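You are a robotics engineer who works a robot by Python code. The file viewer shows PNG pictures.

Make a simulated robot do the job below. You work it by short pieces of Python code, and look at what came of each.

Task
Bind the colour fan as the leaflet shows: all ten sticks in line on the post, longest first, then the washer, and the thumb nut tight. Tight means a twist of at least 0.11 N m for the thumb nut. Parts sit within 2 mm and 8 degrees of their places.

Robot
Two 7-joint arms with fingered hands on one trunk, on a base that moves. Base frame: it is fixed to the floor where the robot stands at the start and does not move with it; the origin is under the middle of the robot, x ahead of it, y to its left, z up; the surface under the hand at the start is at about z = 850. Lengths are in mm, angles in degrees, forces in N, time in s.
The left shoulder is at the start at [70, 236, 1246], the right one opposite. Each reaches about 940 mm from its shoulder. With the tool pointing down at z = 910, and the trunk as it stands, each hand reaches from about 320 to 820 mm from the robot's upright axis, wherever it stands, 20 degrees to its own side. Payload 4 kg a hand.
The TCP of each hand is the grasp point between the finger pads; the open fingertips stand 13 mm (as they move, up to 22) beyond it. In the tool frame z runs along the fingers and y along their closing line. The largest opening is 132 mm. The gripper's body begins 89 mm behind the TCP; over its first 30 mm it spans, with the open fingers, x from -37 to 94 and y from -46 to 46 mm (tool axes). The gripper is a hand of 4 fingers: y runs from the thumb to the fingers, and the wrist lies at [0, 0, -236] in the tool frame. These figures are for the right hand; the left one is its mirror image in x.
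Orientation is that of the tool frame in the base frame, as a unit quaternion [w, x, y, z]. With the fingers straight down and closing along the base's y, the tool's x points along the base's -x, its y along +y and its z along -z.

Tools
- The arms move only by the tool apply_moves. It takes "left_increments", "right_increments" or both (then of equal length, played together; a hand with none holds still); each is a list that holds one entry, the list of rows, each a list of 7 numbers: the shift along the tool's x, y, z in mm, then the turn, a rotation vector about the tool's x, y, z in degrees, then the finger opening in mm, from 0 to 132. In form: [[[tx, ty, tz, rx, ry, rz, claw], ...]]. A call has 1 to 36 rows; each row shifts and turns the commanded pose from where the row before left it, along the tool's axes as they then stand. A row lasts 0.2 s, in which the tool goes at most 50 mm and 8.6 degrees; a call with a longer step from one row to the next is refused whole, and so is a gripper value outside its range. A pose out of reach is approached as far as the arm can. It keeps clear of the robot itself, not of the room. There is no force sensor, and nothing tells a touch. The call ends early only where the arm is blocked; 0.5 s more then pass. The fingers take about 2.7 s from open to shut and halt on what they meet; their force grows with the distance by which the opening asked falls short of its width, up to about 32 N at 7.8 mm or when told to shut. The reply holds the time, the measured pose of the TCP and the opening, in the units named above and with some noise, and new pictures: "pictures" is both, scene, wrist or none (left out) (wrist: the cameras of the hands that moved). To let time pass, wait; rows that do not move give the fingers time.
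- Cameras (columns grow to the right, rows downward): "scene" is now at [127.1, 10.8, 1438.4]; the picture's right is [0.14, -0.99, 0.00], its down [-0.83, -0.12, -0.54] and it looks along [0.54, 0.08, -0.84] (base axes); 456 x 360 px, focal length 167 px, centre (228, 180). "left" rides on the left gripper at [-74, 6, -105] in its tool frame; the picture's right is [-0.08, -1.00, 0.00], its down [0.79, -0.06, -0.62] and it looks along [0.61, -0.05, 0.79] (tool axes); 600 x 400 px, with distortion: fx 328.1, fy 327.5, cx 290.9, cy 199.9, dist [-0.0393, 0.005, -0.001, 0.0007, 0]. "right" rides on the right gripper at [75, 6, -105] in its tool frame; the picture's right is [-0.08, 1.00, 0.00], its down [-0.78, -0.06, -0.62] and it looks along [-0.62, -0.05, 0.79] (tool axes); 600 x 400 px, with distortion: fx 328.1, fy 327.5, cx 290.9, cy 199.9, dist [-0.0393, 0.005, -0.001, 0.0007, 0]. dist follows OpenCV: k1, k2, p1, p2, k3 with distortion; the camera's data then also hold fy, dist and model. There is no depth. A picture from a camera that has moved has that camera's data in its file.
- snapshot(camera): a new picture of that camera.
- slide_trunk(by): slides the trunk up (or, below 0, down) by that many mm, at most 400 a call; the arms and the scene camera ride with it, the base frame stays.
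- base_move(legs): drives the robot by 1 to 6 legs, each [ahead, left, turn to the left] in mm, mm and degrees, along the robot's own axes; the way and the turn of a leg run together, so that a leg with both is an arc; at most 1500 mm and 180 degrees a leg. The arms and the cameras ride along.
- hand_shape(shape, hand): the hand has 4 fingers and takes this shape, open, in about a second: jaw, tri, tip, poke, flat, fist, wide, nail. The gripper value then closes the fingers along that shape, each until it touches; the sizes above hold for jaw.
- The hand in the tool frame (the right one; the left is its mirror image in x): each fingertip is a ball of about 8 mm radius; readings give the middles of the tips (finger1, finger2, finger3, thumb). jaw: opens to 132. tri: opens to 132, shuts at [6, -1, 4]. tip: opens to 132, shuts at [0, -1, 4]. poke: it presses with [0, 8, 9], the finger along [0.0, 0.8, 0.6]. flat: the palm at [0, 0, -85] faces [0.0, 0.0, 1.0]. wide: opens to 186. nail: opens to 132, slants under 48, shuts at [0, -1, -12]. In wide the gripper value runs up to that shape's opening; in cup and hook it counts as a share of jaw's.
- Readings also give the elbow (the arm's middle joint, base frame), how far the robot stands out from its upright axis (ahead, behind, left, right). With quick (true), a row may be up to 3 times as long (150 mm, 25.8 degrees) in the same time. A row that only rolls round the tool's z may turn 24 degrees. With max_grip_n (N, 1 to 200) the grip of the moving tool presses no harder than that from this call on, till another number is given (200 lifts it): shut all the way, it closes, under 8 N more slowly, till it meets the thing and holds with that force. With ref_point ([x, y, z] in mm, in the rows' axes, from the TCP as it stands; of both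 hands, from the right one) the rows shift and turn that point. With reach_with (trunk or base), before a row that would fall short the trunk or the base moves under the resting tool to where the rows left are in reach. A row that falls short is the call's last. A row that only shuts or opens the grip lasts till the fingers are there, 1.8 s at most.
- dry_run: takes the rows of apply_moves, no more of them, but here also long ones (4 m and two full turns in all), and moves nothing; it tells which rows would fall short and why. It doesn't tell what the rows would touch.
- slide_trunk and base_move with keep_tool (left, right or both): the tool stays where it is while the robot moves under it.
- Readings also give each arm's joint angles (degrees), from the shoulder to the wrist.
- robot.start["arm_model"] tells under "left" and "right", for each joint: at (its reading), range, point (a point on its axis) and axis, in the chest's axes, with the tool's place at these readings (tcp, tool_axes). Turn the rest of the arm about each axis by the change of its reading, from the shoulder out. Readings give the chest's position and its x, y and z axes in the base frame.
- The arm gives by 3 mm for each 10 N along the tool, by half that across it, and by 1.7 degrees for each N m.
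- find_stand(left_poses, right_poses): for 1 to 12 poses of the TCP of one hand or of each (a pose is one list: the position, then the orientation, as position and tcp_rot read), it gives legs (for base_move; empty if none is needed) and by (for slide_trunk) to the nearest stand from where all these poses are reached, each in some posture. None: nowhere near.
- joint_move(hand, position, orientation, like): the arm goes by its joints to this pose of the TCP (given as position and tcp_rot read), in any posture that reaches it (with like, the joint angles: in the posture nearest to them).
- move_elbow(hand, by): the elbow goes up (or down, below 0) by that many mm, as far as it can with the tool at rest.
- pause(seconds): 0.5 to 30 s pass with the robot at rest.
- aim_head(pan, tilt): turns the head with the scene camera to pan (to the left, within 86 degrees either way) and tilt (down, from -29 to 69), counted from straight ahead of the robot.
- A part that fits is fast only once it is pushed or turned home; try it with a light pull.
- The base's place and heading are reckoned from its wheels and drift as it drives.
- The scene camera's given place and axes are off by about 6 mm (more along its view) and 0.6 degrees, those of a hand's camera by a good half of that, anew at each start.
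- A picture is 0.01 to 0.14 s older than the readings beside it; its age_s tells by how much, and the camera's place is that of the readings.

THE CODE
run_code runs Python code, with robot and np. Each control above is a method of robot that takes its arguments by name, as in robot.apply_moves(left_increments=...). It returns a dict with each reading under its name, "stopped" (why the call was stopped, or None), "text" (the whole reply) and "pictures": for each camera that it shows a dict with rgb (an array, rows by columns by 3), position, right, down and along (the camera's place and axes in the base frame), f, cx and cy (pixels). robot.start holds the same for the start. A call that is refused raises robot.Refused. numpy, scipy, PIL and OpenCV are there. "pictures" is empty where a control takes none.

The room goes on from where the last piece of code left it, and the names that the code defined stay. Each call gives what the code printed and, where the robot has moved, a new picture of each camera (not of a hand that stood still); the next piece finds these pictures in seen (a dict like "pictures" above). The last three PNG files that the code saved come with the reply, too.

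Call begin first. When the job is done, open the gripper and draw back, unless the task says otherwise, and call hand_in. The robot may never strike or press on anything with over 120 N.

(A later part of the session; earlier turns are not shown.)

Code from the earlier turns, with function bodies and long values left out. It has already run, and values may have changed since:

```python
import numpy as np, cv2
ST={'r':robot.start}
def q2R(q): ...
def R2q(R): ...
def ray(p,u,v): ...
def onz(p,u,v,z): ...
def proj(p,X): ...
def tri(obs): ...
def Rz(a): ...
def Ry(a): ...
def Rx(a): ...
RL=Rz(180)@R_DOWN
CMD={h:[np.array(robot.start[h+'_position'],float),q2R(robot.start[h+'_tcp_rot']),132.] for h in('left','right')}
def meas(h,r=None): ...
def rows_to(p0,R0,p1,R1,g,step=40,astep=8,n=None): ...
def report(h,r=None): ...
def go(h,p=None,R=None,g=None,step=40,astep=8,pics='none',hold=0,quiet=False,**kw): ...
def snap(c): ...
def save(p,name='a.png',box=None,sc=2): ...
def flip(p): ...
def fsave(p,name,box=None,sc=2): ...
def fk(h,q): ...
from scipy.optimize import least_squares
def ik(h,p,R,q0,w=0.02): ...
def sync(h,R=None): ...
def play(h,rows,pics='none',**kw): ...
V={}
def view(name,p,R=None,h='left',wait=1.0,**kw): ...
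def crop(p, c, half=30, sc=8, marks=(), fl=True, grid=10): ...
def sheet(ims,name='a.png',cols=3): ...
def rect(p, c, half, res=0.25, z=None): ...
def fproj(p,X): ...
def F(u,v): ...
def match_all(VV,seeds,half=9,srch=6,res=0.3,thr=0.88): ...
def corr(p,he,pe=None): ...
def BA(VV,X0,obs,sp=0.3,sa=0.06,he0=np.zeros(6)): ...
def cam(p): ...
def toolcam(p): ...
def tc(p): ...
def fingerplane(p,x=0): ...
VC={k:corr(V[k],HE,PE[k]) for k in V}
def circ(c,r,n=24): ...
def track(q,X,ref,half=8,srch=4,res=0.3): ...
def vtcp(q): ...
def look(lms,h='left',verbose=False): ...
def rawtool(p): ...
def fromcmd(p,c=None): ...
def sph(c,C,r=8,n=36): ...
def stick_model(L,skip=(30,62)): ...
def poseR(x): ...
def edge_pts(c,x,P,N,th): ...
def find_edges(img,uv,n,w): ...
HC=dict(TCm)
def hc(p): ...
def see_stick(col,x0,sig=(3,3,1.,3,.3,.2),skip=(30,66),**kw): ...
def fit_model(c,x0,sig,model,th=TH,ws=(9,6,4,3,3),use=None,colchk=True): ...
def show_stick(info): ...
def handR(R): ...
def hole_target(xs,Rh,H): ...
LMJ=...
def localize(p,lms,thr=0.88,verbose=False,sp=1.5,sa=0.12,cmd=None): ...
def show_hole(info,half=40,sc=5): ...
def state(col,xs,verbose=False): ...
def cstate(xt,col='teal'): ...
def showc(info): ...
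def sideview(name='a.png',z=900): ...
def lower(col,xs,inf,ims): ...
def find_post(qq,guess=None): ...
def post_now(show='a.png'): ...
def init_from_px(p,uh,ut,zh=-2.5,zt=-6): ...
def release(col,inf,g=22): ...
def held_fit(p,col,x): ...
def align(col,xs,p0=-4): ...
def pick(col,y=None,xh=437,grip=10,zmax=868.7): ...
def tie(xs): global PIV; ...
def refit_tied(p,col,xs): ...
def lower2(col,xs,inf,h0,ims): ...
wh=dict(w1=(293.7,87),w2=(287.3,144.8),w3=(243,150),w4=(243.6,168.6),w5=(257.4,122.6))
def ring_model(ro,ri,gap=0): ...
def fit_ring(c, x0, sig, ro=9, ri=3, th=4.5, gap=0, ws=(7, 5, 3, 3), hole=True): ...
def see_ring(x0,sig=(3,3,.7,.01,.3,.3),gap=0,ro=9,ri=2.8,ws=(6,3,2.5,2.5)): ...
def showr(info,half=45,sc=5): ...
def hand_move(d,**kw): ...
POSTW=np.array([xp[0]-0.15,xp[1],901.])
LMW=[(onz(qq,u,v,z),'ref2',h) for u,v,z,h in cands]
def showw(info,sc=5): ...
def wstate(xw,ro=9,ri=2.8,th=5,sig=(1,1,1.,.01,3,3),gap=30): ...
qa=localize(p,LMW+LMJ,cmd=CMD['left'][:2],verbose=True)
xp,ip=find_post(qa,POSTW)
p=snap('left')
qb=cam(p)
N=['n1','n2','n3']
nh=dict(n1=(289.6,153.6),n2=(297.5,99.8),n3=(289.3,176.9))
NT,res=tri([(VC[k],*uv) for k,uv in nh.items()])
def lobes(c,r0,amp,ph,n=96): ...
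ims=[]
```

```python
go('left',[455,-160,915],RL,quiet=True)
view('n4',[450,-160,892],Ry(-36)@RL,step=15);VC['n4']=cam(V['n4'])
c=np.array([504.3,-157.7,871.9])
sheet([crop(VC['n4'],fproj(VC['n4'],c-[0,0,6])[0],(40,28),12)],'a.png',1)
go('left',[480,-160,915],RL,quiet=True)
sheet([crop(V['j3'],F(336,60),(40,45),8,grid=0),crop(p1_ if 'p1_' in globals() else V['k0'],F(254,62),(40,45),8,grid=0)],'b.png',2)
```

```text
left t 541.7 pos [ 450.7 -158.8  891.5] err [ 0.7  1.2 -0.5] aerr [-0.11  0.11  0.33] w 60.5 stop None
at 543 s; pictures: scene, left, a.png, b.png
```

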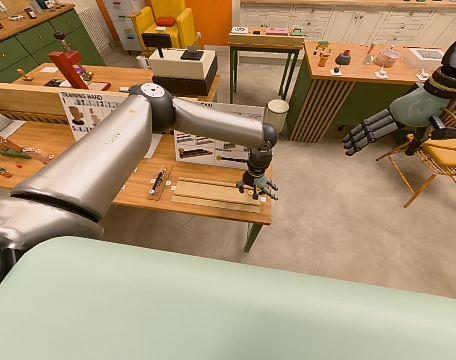

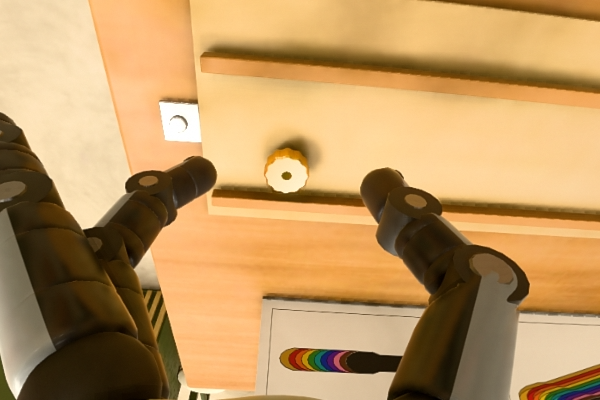

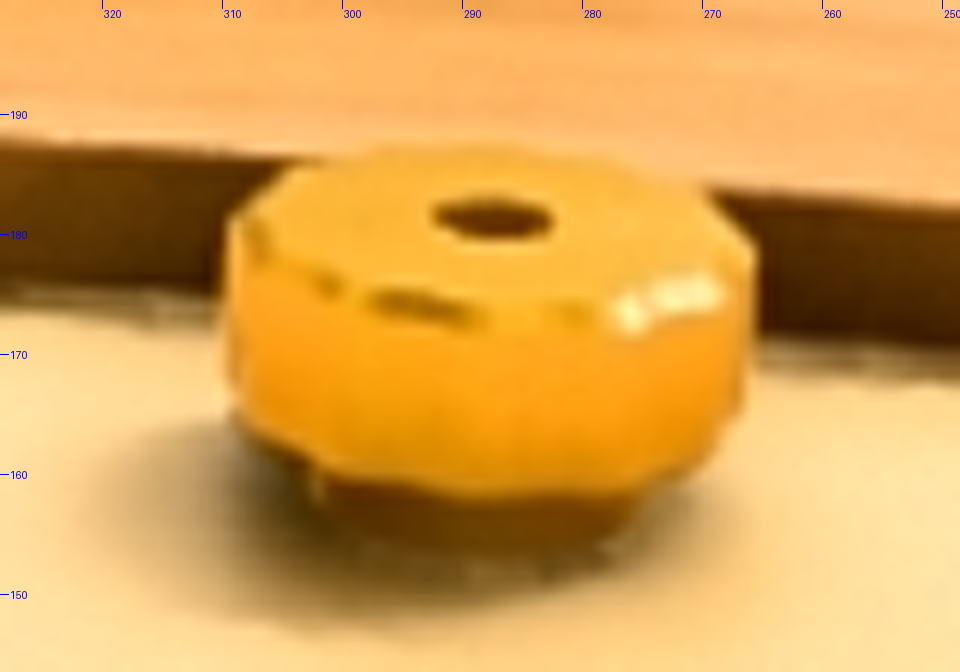

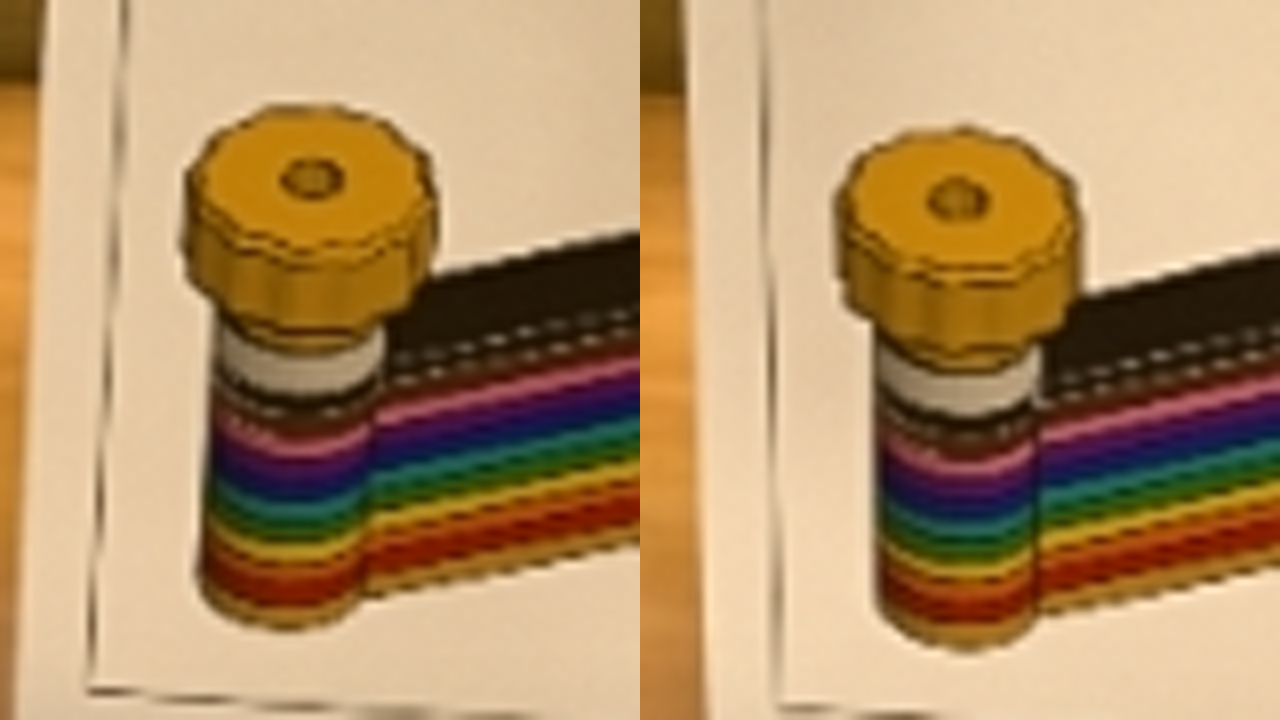

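```python
def nut_model(r0,amp,z,amin=0,amax=180,gap=0,step=3.75):
    a=np.radians(np.arange(-180,180,step));r=r0+amp*np.cos(12*a);dr=-12*amp*np.sin(12*a)
    P=np.c_[r*np.cos(a),r*np.sin(a),z+0*a];n=np.c_[r*np.cos(a)+dr*np.sin(a),r*np.sin(a)-dr*np.cos(a),0*a];n/=np.linalg.norm(n,axis=1)[:,None]
    return P,n
def fit_nut(c,x0,sig,r0=11.2,amp=0.45,ri=2.7,gap=0,ws=(3,2.5,2),z=0):
    P,Nn=nut_model(r0,amp,z);a=np.radians(np.arange(0,360,15));Pi=np.c_[ri*np.cos(a),ri*np.sin(a),0*a];Ni=-Pi/ri
    Pw=P@poseR(np.array(x0,float)).T;keep=np.abs(Pw[:,0])>=r0*np.sin(np.radians(gap));P=P[keep];Nn=Nn[keep]
    img=cv2.GaussianBlur(c['rgb'].astype(np.float32),(0,0),0.5);x=np.array(x0,float);x0=x.copy();sig=np.array(sig,float)
    def pts(x):
        u1,n1=edge_pts(c,x,P,Nn,0);u2,n2=edge_pts(c,x,Pi,Ni,0);return np.vstack([u1,u2]),np.vstack([n1,n2])
    for w in ws:
        uv,n=pts(x);off,con,_=find_edges(img,uv,n,w);wt=np.clip((con-12)/40,0,1)
        tg=uv+off[:,None]*n
        f=lambda x:np.r_[wt*np.einsum('ij,ij->i',pts(x)[0]-tg,n)/0.4,(x-x0)/sig]
        x=least_squares(f,x,loss='soft_l1',max_nfev=12).x
    u=pts(x)[0];e=np.einsum('ij,ij->i',u-tg,n)
    return x,dict(uv=u,tg=tg[wt>.3],rms=np.sqrt((wt*e*e).sum()/wt.sum()),bias=[-np.average(e[:len(P)],weights=wt[:len(P)]+1e-9),-np.average(e[len(P):],weights=wt[len(P):]+1e-9)])
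nh.update(w1=(280,180),w2=(275.5,222.3));ims=[]
for k in('w1','w2','n1','n2','n3'):
    zt=871.2
    if k[0]=='w':
        xw_,_=fit_ring(VC[k],[*onz(VC[k],*wh[k],868),0,0,0],(2,2,4,.01,.2,.2),ro=9,ri=2.8,th=0,ws=(2.5,2.5));zt=xw_[2]+3.0;print(k,'washer',xw_[:3])
    res=[]
    for r0 in(10.8,11,11.2,11.4,11.6):
        for ph in(-2,8,18):
            x,info=fit_nut(VC[k],[*onz(VC[k],*nh[k],zt),ph,0,0],(1,1,.05,8,.2,.2),r0=r0);res.append((round(float(info['rms']),2),r0,np.round(info['bias'],2).tolist(),x[:4].round(1).tolist(),info))
    res.sort(key=lambda r:r[0]);print(k,res[0][:4]);ims.append(crop(VC[k],nh[k],36,6,[res[0][4]['uv']]))
sheet(ims,'a.png',3)
```

```text
w1 washer [ 451.15 -184.76  868.16]
w1 (0.25, 11.2, [-0.02, 0.07], [497.0, -187.6, 871.2, 1.4])
w2 washer [ 450.72 -185.13  867.39]
w2 (0.24, 11.2, [0.04, 0.12], [496.0, -188.0, 870.4, 1.4])
n1 (0.32, 11.2, [0.08, 0.05], [504.4, -157.2, 871.2, 2.3])
n2 (0.32, 11.2, [-0.05, -0.25], [504.8, -158.1, 871.2, 1.6])
n3 (0.22, 11.4, [0.02, 0.1], [505.4, -158.2, 871.2, 1.1])
at 543 s; pictures: a.png
```

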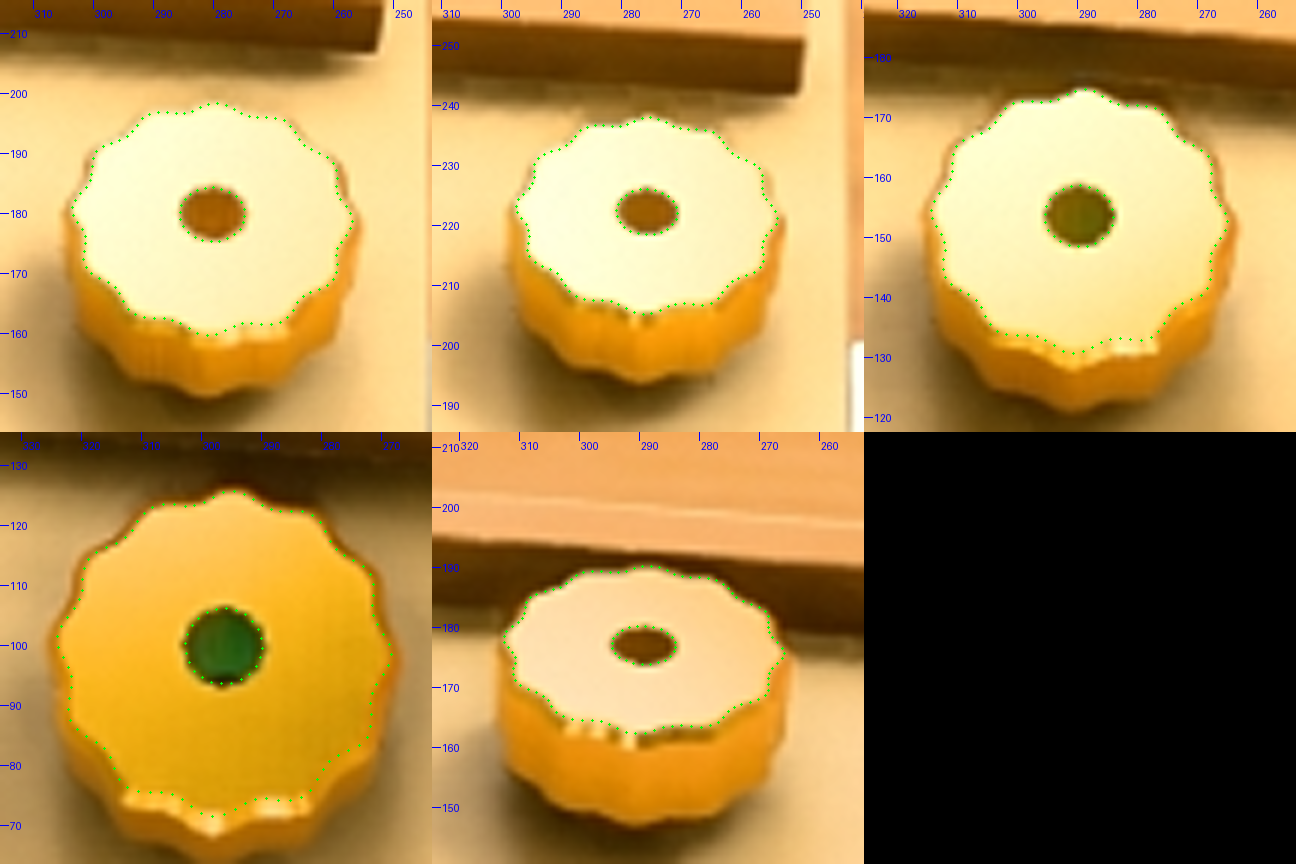

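```python
def see_nut(x0,sig=(2,2,1,8,.3,.3),gap=0,ws=(5,3,2.5,2)):
    p=snap('left');x,info=fit_nut(hc(p),x0,sig,r0=11.22,gap=gap,ws=ws);info['p']=p;print('  nut',x,'rms %.2f'%info['rms'],np.round(info['bias'],2));return x,info
def dark_center(p,uv,r=14):
    # centre of the nut's bore: the dark spot nearest to uv
    g=cv2.GaussianBlur(p['rgb'].astype(np.float32)[...,0],(0,0),2.5)-cv2.GaussianBlur(p['rgb'].astype(np.float32)[...,0],(0,0),7)
    u,v=int(uv[0]),int(uv[1]);s=g[v-r:v+r+1,u-r:u+r+1];a,b=np.unravel_index(s.argmin(),s.shape);return u-r+b,v-r+a
RN=Rz(-13.5)@RL;PXN=np.array([1.3,1.3])
go('left',[503,-158.5,915],RN,g=36,quiet=True)
go('left',[503,-158.5,895],step=10,hold=2)
p=snap('left');uv=dark_center(p,fproj(HC,[1.5,1,-23.8])[0]);x=np.array([*onz(hc(p),*uv,-23.8),15,0,0]);print(uv)
x,i0=see_nut(x)
d=np.array([*(x[:2]-PXN),-12]);hand_move(d,step=6,hold=2);x[:3]-=d
x,i1=see_nut(x)
d=np.array([*((x[:2]-PXN)*0.8),x[2]+0.6]);hand_move(d,step=4,hold=2);x[:3]-=d
x,i2=see_nut(x,gap=10)
sheet([showr(i,45,4) for i in(i0,i1,i2)],'a.png',3);print(CMD['left'][0],ST['r']['left_fingertips'])
```

```text
left t 545.1 pos [ 503.4 -158.6  894.9] err [ 0.4 -0.1 -0.1] aerr [-0.09  0.24  0.4 ] w 36.7 stop None
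(np.int64(290), np.int64(159))
  nut [  2.25   1.56 -23.19  14.65  -1.35   0.28] rms 0.32 [ 0.04 -0.06]
left t 546.3 pos [ 503.6 -157.5  882.7] err [-0.39  0.97 -0.3 ] aerr [-0.1   0.13  0.4 ] w 36.7 stop None
  nut [  1.61   0.56 -11.68  14.95  -1.44   0.43] rms 0.27 [-0.   -0.13]
left t 547.5 pos [ 505.9 -157.4  871.1] err [ 1.81  1.71 -0.82] aerr [-0.1   0.13  0.4 ] w 36.7 stop None
  nut [ 0.3   0.63 -0.44 14.84 -1.36  0.41] rms 0.23 [-0.   -0.18]
[ 504.09 -159.11  871.92] [[-23.2, 102.7, -12.6], [-0.3, 27.4, 5.0], [23.1, 100.7, -10.1], [0.3, -28.1, 2.2]]
at 548 s; pictures: scene, left, a.png
```

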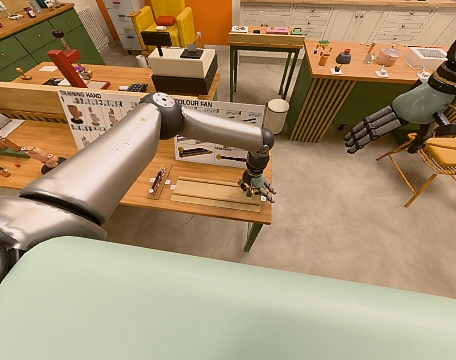

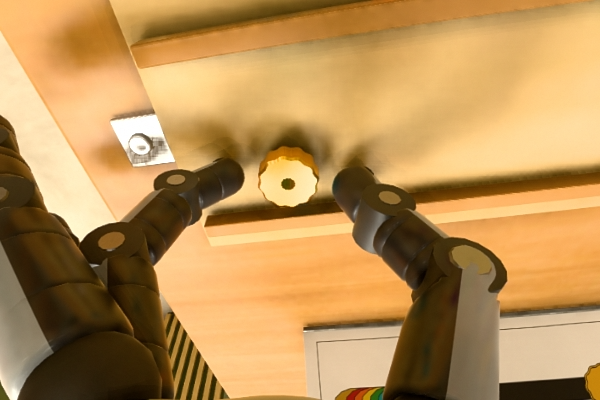

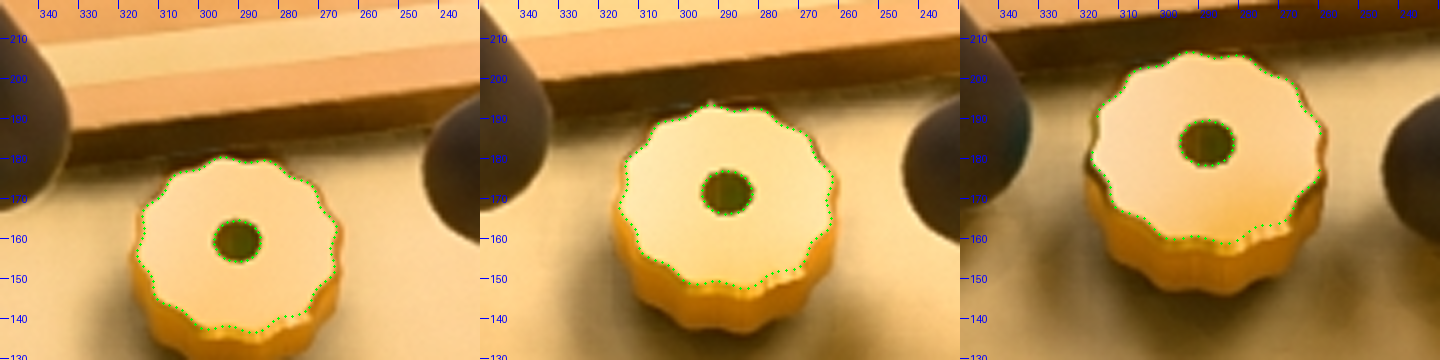

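```python
hand_move([-1.0,-0.5,0],hold=2,quiet=True);x,i0=see_nut(x,gap=10);XN_pre=x.copy()
play('left',[[0,0,0,0,0,0,0]]*4,max_grip_n=12);report('left')
def nut_in_hand(x,sig=(2,2,1,8,3,3),gap=25):
    p=snap('left');uv=dark_center(p,fproj(HC,x[:3])[0],8);x0=x.copy();x0[:3]=onz(hc(p),*uv,x[2])
    x,info=fit_nut(hc(p),x0,sig,r0=11.22,gap=gap,ws=(3,2.5,2));info['p']=p;print('  nut',x,'rms %.2f'%info['rms'],np.round(info['bias'],2));return x,info
x1,i1=nut_in_hand(x)
play('left',[[0,0,-2,0,0,0,0],[0,0,-3,0,0,0,0],[0,0,-3,0,0,0,0],[0,0,0,0,0,0,0],[0,0,0,0,0,0,0]]);report('left')
x2,i2=nut_in_hand(x1)
sheet([showr(i,45,4) for i in(i0,i1,i2)],'a.png',3);print(ST['r']['left_fingertips'])
```

```text
nut [ 1.23  1.18 -0.45 15.03 -1.22  0.39] rms 0.26 [-0.  -0.1]
left t 550.4 pos [ 505.2 -158.8  873.4] err [2.2  0.56 1.48] aerr [-0.1   0.13  0.4 ] w 19.3 stop None
  nut [ 0.46  0.65  0.83 14.91 -0.33  1.73] rms 0.25 [ 0.03 -0.06]
left t 551.5 pos [ 503.8 -158.8  880.6] err [0.8  0.56 0.68] aerr [-0.21  0.14  0.4 ] w 19.3 stop None
  nut [-0.13  0.6   1.71 14.77  0.82  1.22] rms 0.26 [ 0.01 -0.1 ]
[[-23.4, 78.0, 3.2], [0.6, 17.7, 5.0], [23.0, 78.9, 3.0], [0.4, -19.1, 2.2]]
at 552 s; pictures: scene, left, a.png
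```

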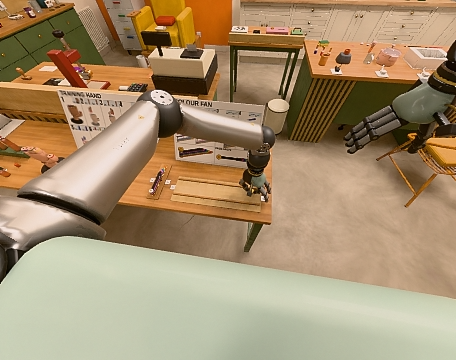

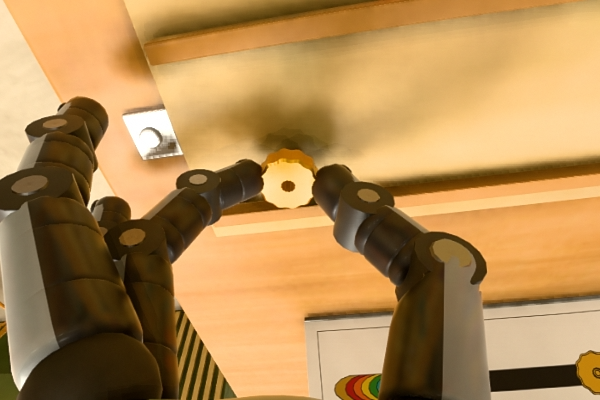

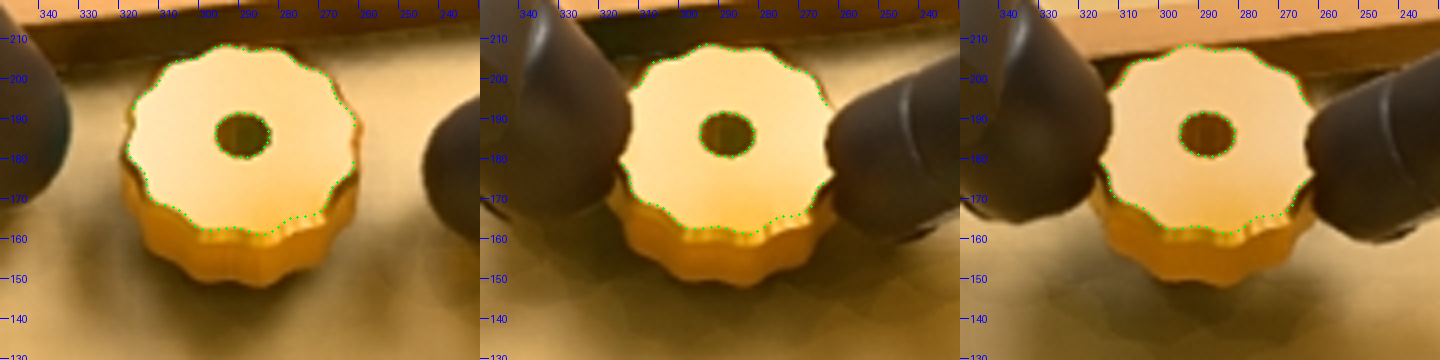

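```python
go('left',CMD['left'][0]*[1,1,0]+[0,0,950],step=12,quiet=True)
go('left',[460,100,950],RL,step=30,quiet=True)
go('left',[437,287.5,950],RL,step=30,hold=2,quiet=True)
def spin(psi0,psi1,dz=0,g=None,step=12,hold=2,dxy=(0,0),**kw):
    # turn about the tool's z (pointing down), with a shift given in base axes spread over the turn
    n=max(1,int(np.ceil(abs(psi1-psi0)/step)));da=(psi1-psi0)/n;R=CMD['left'][1].copy();g=CMD['left'][2] if g is None else g;rows=[]
    d=np.array([dxy[0],dxy[1],dz])/n
    for i in range(n):
        rows.append([*(R.T@d).tolist(),0,0,-da,float(g)]);R=R@Rz(-da)
    return play('left',rows+[[0,0,0,0,0,0,float(g)]]*hold,**kw)
def white_center(p,uv,r=25):
    im=p['rgb'].astype(np.float32);m=cv2.GaussianBlur(im[...,2],(0,0),6);u,v=int(uv[0]),int(uv[1]);s=m[v-r:v+r+1,u-r:u+r+1];a,b=np.unravel_index(s.argmax(),s.shape);return u-r+b,v-r+a
CAL=[];ims=[];psi=0
for ps_ in(0,60,115,0,-60,-120,-180):
    if ps_!=psi: spin(psi,ps_,step=8);psi=ps_
    p=snap('left');c=hc(p);zt=891-950
    best=None
    for dx in(0,-3,3):
        for dy in(0,-3,3):
            x,info=fit_ring(c,[1+dx,1+dy,zt,0,0,0],(3,3,.5,.01,.1,.1),ro=9,ri=2.8,th=0,ws=(4,3,2.5),hole=False)
            if best is None or info['rms']<best[1]['rms']: best=(x,info)
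    x,info=best;CAL.append((psi,x[:3].copy(),meas('left')[0]));print(psi,x[:3],round(info['rms'],2),meas('left')[0],ST['r']['left_joint angles'])
    ims.append(crop(c,(295,150),(40,62),3,[info['uv'][:48]],grid=0))
sheet(ims,'a.png',4)
```

```text
0 [ -1.03   0.48 -53.2 ] 0.4 [433.7 286.7 948.9] [101.3, 70.7, -120.3, 110.3, -70.3, -3.1, 38.6]
60 [ -3.32   1.47 -53.63] 0.61 [435.  288.7 950. ] [99.7, 71.4, -117.2, 110.4, -71.8, -3.4, 98.1]
115 [ -1.92   2.52 -53.87] 0.56 [435.8 289.1 949.4] [95.8, 71.5, -113.0, 110.1, -73.1, -4.4, 153.0]
0 [ -2.87  -0.25 -53.89] 0.65 [435.8 287.8 951.1] [104.0, 70.2, -122.6, 110.7, -70.4, -2.4, 39.2]
-60 [ -0.92  -0.58 -52.26] 0.56 [435.9 288.8 949. ] [105.6, 69.8, -124.9, 110.8, -69.5, -2.1, -20.5]
-120 [  0.74   1.86 -53.59] 0.64 [433.9 289.4 949.5] [106.8, 69.9, -125.8, 111.1, -69.6, -1.8, -80.7]
-180 [ -0.67   2.72 -52.92] 0.56 [434.6 289.2 948.8] [105.4, 70.1, -124.7, 110.9, -69.4, -2.3, -140.6]
at 572 s; pictures: scene, left, a.png
```

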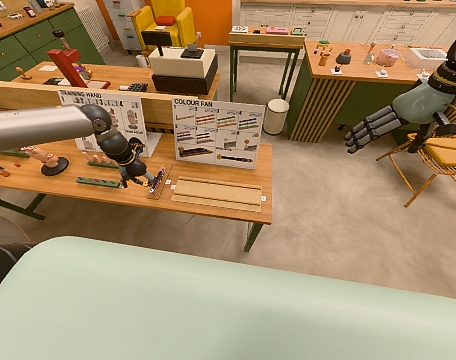

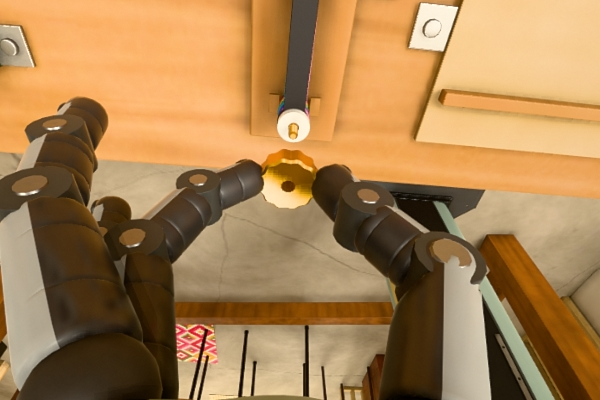

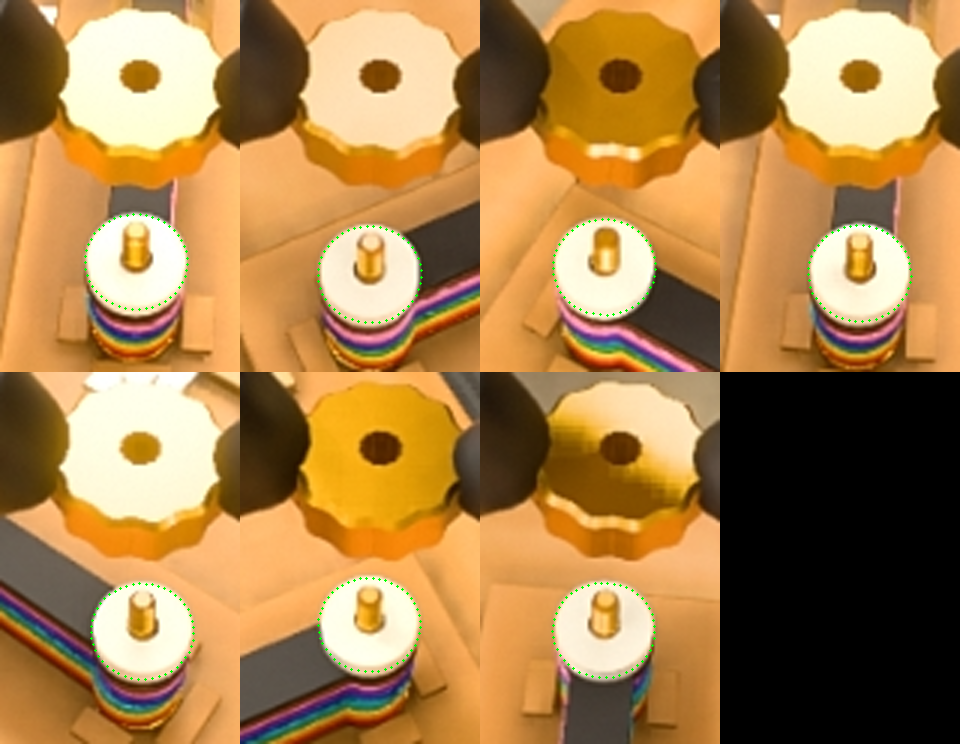

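```python
spin(psi,0,step=12);psi=0
go('left',[456,286.5,925],RL,step=8,hold=2,quiet=True)
p=snap('left');qq=localize(p,LMW,cmd=CMD['left'][:2],verbose=True,sa=0.2);xp,ip=find_post(qq,POSTW);print('post',xp,ip['rms'],ip['bias'],POSTW)
xn=np.array([1.1,0.7,-0.2,14.9,-1.2,0.4]);NH=14.0
def nstate(xn,lms=None,sig=(1,1,.15,8,1,1)):
    p=snap('left');q=localize(p,LMW if lms is None else lms,cmd=CMD['left'][:2],sa=0.2)
    x,info=fit_nut(hc(p),xn,sig,r0=11.22,gap=25,ws=(3,2.5,2))
    t,R=vtcp(q);Rh=handR(R);x_=x.copy();x_[4]+=1.3;x_[5]-=0.4;Rw=Rh@poseR(x_);T=t+Rh@x[:3];B=T-NH*Rh[:,2]
    print('  in hand',x,'| bottom-post',B-POSTW,'tcp',t,'cmd',CMD['left'][0],'lm',len(q['used']),'rms %.2f'%info['rms'])
    info.update(p=p,q=q,B=B,T=T,t=t,Rh=Rh,Rw=Rw);return x,info
xn1,ni=nstate(xn)
sheet([crop(qq,(295,150),(60,75),6,[ni['uv'],(ip['uv'],(255,0,0))])],'a.png',1)
```

```text
lm [0, 1, 2, 3, 4, 5, 6, 7, 8, 10, 11, 12, 13] pe [-0.55  0.83  0.14 -0.04  0.11 -0.09] res [0.1 0.3 0.4 0.1 0.2 0.3 0.4 0.8 0.3 0.1 0.1 0.1 0.2]
post [436.41 287.28 900.2 ] 0.3976246433636915 [0.11, 0, 0, 0] [437.03 287.4  901.  ]
  in hand [ 1.26  0.66 -0.1  14.43 -1.03  0.76] | bottom-post [18.53  1.28  9.02] tcp [454.38 288.05 924.13] cmd [456.  286.5 925. ] lm 13 rms 0.23
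at 577 s; pictures: scene, left, a.png
```

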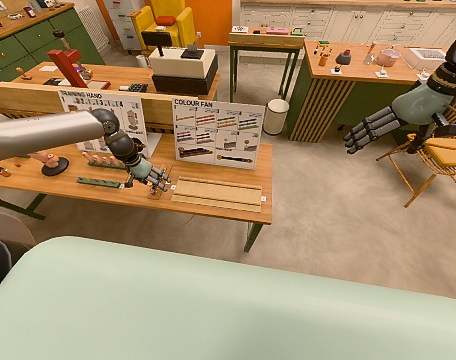

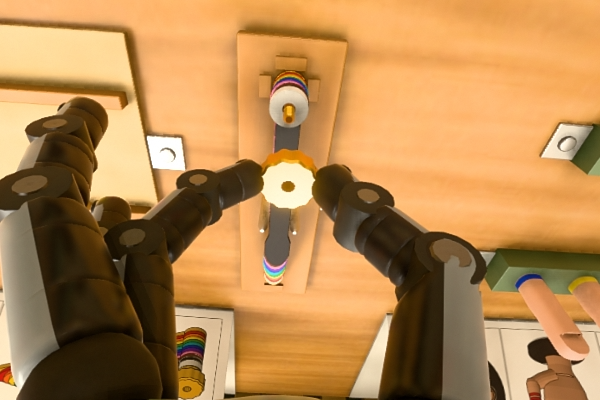

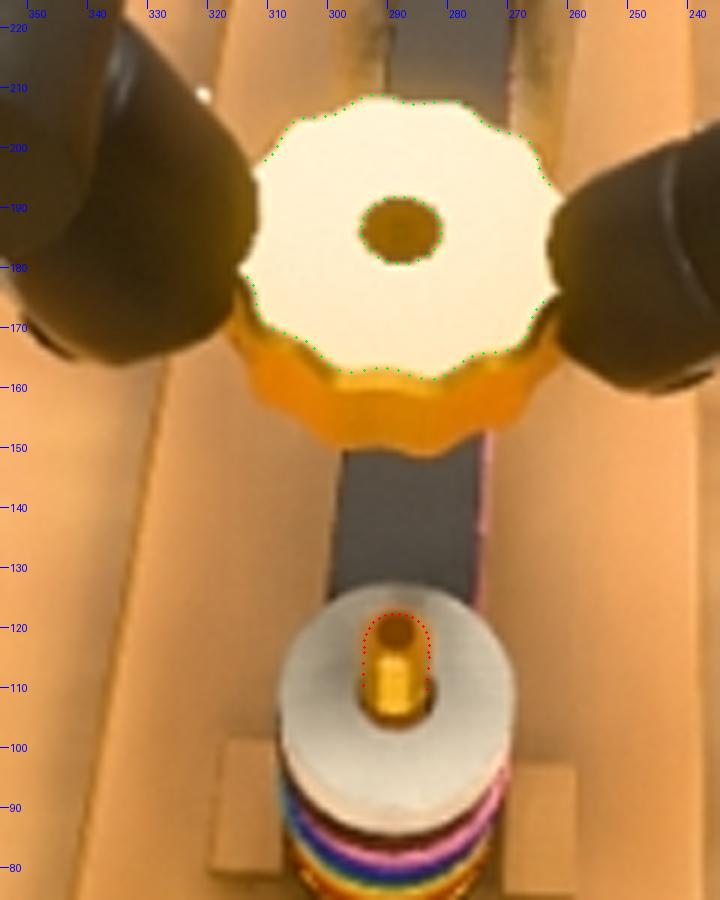

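```python
POSTW=np.array([436.85,287.3,901.]);xn=np.array([1.2,0.66,-0.15,14.4,-1.0,0.7])
e=POSTW+[0,0,5]-ni['B'];go('left',CMD['left'][0]+e,step=6,hold=2,quiet=True);x,ni=nstate(xn)
for it in range(6):
    e=POSTW+[0,0,1.5]-ni['B']
    if np.linalg.norm(e[:2])<0.35 and abs(e[2])<0.7: break
    assert np.abs(e).max()<6 and len(ni['q']['used'])>=5
    go('left',CMD['left'][0]+e*[0.7,0.7,0.85],step=2,hold=2,quiet=True);x,ni=nstate(xn)
ims=[crop(ni['q'],(290,168),(40,48),4,[ni['uv']])];off0=ni['t'][2]-CMD['left'][0][2]
for k in range(5):
    e=POSTW-ni['B'];go('left',CMD['left'][0]+[*np.clip(e[:2]*0.5,-.4,.4),-1.2],step=1.2,hold=2,quiet=True);x,ni=nstate(xn);ims.append(crop(ni['q'],(290,168),(40,48),4,[ni['uv']]))
    if ni['t'][2]-CMD['left'][0][2]-off0>1.3 or np.abs(x-xn)[:2].max()>0.6: print('touch');break
sheet(ims,'a.png',3)
```

```text
in hand [ 1.26  0.56 -0.08 14.56 -1.12  1.36] | bottom-post [ 0.16 -0.87  4.51] tcp [435.82 285.91 919.6 ] cmd [437.3  285.12 920.98] lm 11 rms 0.22
  in hand [ 1.26  0.56 -0.08 14.54 -1.13  1.31] | bottom-post [ 0.51 -0.55  2.93] tcp [436.2  286.23 918.01] cmd [437.18 285.73 918.42] lm 11 rms 0.22
  in hand [ 1.26  0.56 -0.08 14.58 -1.08  1.37] | bottom-post [-0.61 -0.43  1.78] tcp [435.05 286.36 916.87] cmd [436.83 286.11 917.2 ] lm 11 rms 0.22
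  in hand [ 1.26  0.56 -0.08 14.56 -1.1   1.38] | bottom-post [ 0.65 -0.06  1.62] tcp [436.34 286.72 916.7 ] cmd [437.26 286.41 916.96] lm 10 rms 0.21
  in hand [ 1.26  0.56 -0.07 14.53 -1.28  1.32] | bottom-post [-0.51  0.02  1.65] tcp [435.16 286.81 916.73] cmd [436.8  286.45 916.87] lm 11 rms 0.22
  in hand [ 1.26  0.56 -0.08 14.54 -1.09  1.36] | bottom-post [-0.51  0.03  1.62] tcp [435.15 286.8  916.71] cmd [437.16 286.44 916.74] lm 11 rms 0.21
  in hand [ 1.29  0.55 -0.09 14.51 -0.65  1.4 ] | bottom-post [0.73 0.46 1.6 ] tcp [436.4  287.24 916.7 ] cmd [437.51 286.42 916.63] lm 10 rms 0.21
  in hand [ 1.37  0.53 -0.11 14.53  2.27  1.88] | bottom-post [ 0.17  0.63 -0.  ] tcp [435.75 287.44 915.11] cmd [437.15 286.19 915.43] lm 11 rms 0.22
  in hand [ 1.33  0.53 -0.11 14.93  0.96  1.74] | bottom-post [ 0.23 -0.2  -0.13] tcp [435.85 286.6  914.98] cmd [437.06 285.88 914.23] lm 11 rms 0.20
  in hand [ 1.33  0.53 -0.09 14.64  2.02  2.16] | bottom-post [ 0.27 -0.37 -2.04] tcp [435.89 286.44 913.07] cmd [436.94 285.98 913.03] lm 10 rms 0.21
  in hand [ 1.36  0.54 -0.11 14.57  2.38  2.06] | bottom-post [ 0.28  0.1  -3.49] tcp [435.88 286.91 911.63] cmd [436.81 286.16 911.83] lm 10 rms 0.22
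  in hand [ 1.29  0.54 -0.1  14.66 -0.55  1.34] | bottom-post [-0.82  0.07 -4.62] tcp [434.85 286.87 910.49] cmd [436.67 286.11 910.63] lm 10 rms 0.23
at 587 s; pictures: scene, left, a.png
```

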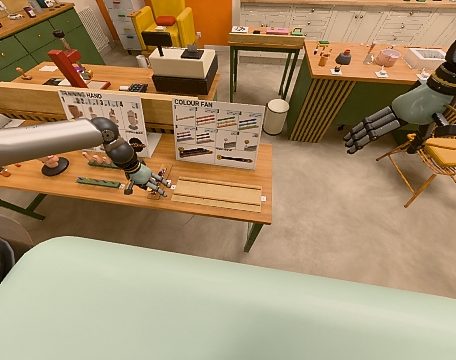

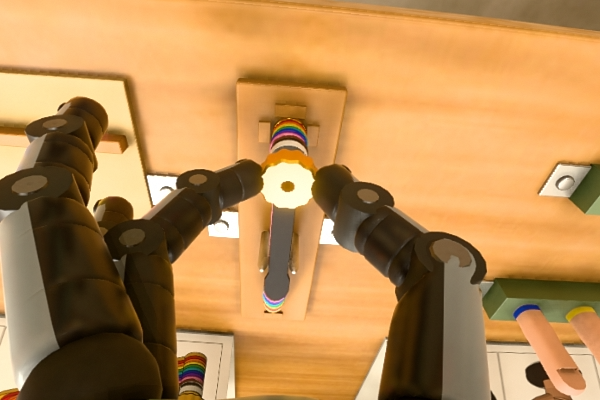

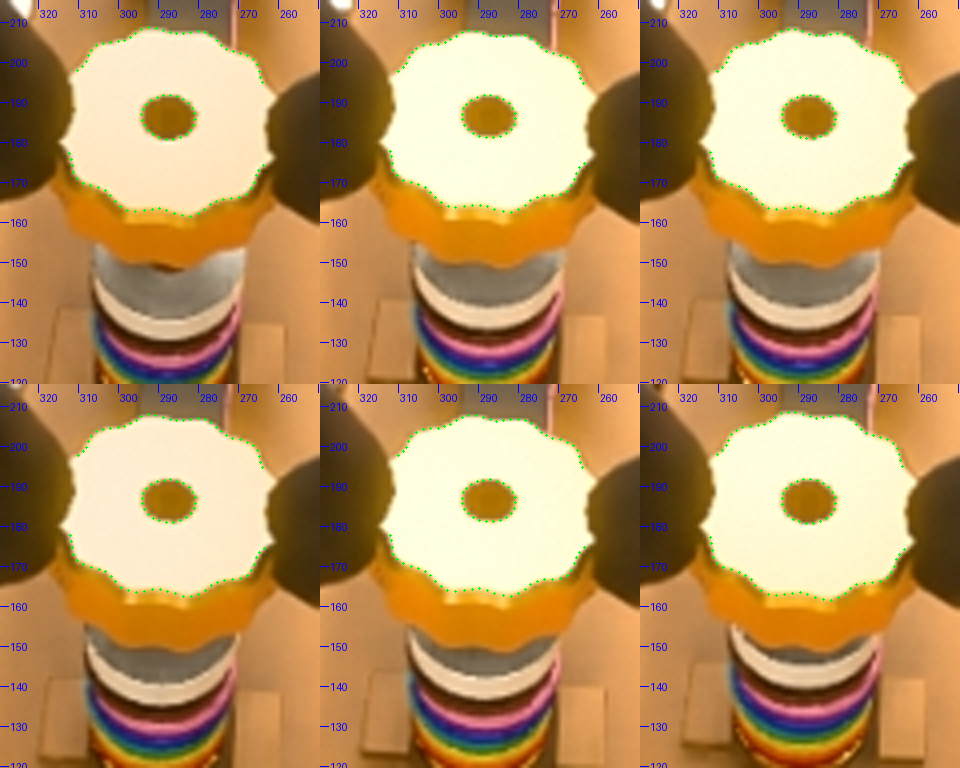

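```python
POSTW=np.array([436.15,287.35,901.]);ims=[]
for k in range(4):
    e=POSTW-ni['B'];go('left',CMD['left'][0]+[*np.clip(e[:2]*0.5,-.4,.4),-1.0],step=1.2,hold=2,quiet=True);x,ni=nstate(xn);ims.append(crop(ni['q'],(290,168),(40,48),4,[ni['uv']]))
    print('     dz',ni['t'][2]-CMD['left'][0][2],meas('left')[0])
    if ni['t'][2]-CMD['left'][0][2]>1.0 or np.abs(x-xn)[:2].max()>0.5: print('touch');break
sheet(ims,'a.png',4)
```

```text
in hand [ 1.18  0.55 -0.09 14.72 -0.99  0.59] | bottom-post [ 0.86 -0.39 -5.85] tcp [435.9  286.47 909.25] cmd [436.73 286.1  909.63] lm 10 rms 0.20
     dz -0.3847605893192849 [434.6 286.7 910.1]
  in hand [ 1.48  0.56 -0.06 14.61 -1.33  0.38] | bottom-post [ 0.79 -0.28 -6.41] tcp [435.57 286.56 908.66] cmd [436.33 286.3  908.63] lm 10 rms 0.23
     dz 0.02732756665307079 [435.3 287.  907.2]
  in hand [ 1.54  0.59 -0.01 14.52 -1.45  0.18] | bottom-post [ 0.8  -0.03 -6.72] tcp [435.51 286.79 908.29] cmd [435.93 286.44 907.63] lm 10 rms 0.22
     dz 0.660324887900515 [435.3 287.2 906.9]
  in hand [ 1.87  0.57  0.16 14.71 -1.76  0.37] | bottom-post [ 0.87 -0.14 -6.9 ] tcp [435.22 286.7  907.96] cmd [435.53 286.45 906.63] lm 9 rms 0.24
     dz 1.3218696514572912 [433.6 288.6 907. ]
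touch
at 590 s; pictures: scene, a.png
```

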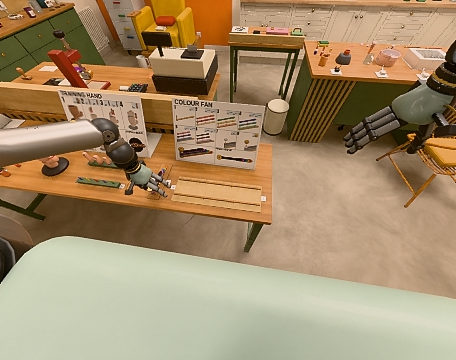

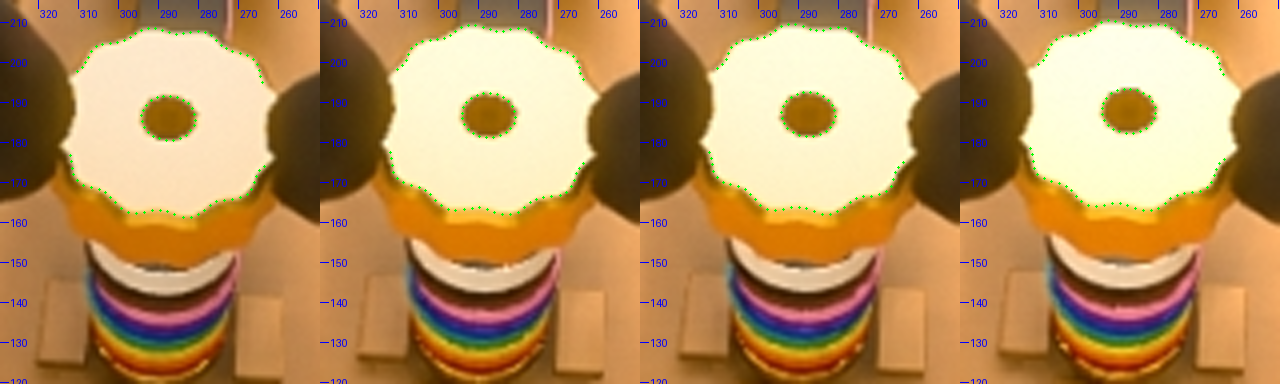

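```python
def turn(dpsi,dz=0,ecc=(0,0),step=10,hold=2,**kw):
    n=max(1,int(np.ceil(abs(dpsi)/step)));da=dpsi/n;R=CMD['left'][1].copy();g=CMD['left'][2];rows=[];ec=np.array([ecc[0],ecc[1],0.])
    for i in range(n):
        R2=R@Rz(-da);d=handR(R)@ec-handR(R2)@ec+[0,0,dz/n]
        rows.append([*(R.T@d).tolist(),0,0,-da,float(g)]);R=R2
    return play('left',rows+[[0,0,0,0,0,0,float(g)]]*hold,**kw)
def psi_now(): return ST['r']['left_joint angles'][6]-40
def ncheck(x0,gap=25):
    p=snap('left');x,info=fit_nut(hc(p),x0,(1,1,.15,8,1,1),r0=11.22,gap=gap,ws=(3,2.5,2));info['p']=p
    print('  nut',x,'rms %.2f'%info['rms'],'| read',meas('left')[0],'cmd',CMD['left'][0],'j7',ST['r']['left_joint angles'][6],'tips',np.array(ST['r']['left_fingertips'])[[1,3]].ravel());return x,info
go('left',[436.4,286.45,907.8],hold=2,quiet=True)
x,i0=ncheck(xn);ims=[crop(i0['p'],(290,165),(50,60),3,[i0['uv']],grid=0)]
for k in range(4):
    turn(-50,-0.15,(-1,-0.75));x,i0=ncheck(x);ims.append(crop(i0['p'],(290,165),(50,60),3,[i0['uv']],grid=0))
    if abs(x[3]-14.5)>4 or np.abs(x-xn)[:2].max()>2: print('slip');break
sheet(ims,'a.png',5)
```

```text
nut [ 1.57  0.54 -0.01 14.65 -1.36  0.32] rms 0.22 | read [433.7 288.7 907.5] cmd [436.4  286.45 907.8 ] j7 35.7 tips [  0.7  18.5   4.9   0.4 -19.1   2.2]
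  nut [ 1.55  0.57  0.08 15.45 -0.84  0.33] rms 0.21 | read [433.5 288.5 907.2] cmd [436.62 285.42 907.65] j7 -13.9 tips [  0.7  18.5   4.9   0.4 -19.1   2.2]
  nut [ 1.37  0.62  0.13 15.51  0.94  0.65] rms 0.23 | read [433.7 285.8 908.7] cmd [435.96 284.58 907.5 ] j7 -63.0 tips [  0.7  18.5   4.9   0.4 -19.1   2.2]
  nut [ 1.19  0.55  0.39 16.01  1.09  1.32] rms 0.43 | read [431.9 286.6 906.9] cmd [434.91 284.55 907.35] j7 -112.2 tips [  0.7  18.5   4.9   0.4 -19.1   2.2]
  nut [ 0.7   0.45  0.39 16.01  0.59 -0.91] rms 0.42 | read [431.5 287.  907.1] cmd [434.2  285.34 907.2 ] j7 -162.2 tips [  0.7  18.5   4.9   0.3 -18.2   2.5]
at 597 s; pictures: scene, left, a.png
```

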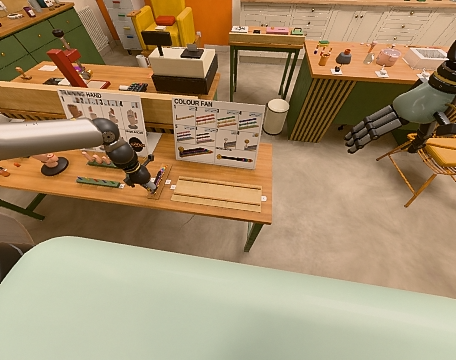

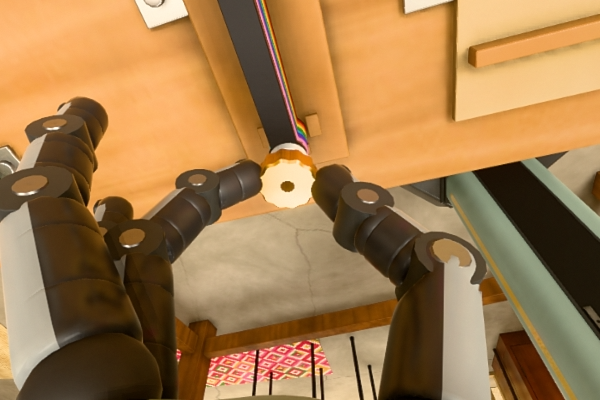

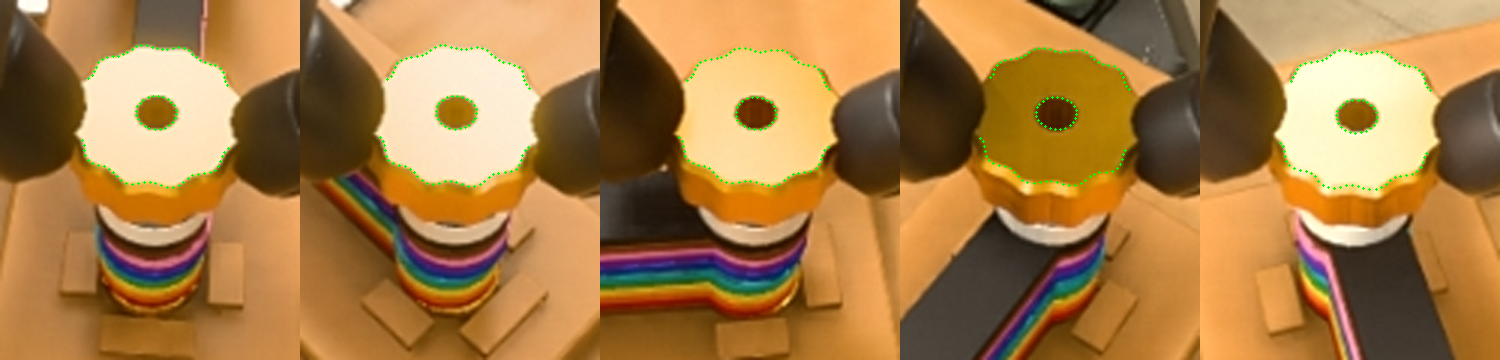

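```python
go('left',g=42,hold=2,quiet=True)
p=snap('left');x,info=fit_nut(hc(p),x,(2,2,.15,8,1,1),r0=11.22,gap=0,ws=(5,3,2.5,2));print(x)
go('left',CMD['left'][0]*[1,1,0]+[0,0,935],step=10,quiet=True)
turn(200,step=20,hold=0)
def lowview(name='a.png'):
    go('left',[400,287,935],RL,g=70,quiet=True)
    go('left',[392,287,905],Ry(-40)@RL,step=12,hold=2,quiet=True)
    p=snap('left');q=cam(p)
    sheet([crop(q,fproj(q,[437,287,888])[0],(45,62),8)],name,1)
    go('left',[400,287,935],RL,step=12,quiet=True);return q
ql=lowview();print(ql['position'])
```

```text
[-1.18  0.06  0.63 15.47  0.2   0.3 ]
[263.92 283.4  942.48]
at 607 s; pictures: scene, left, a.png
```

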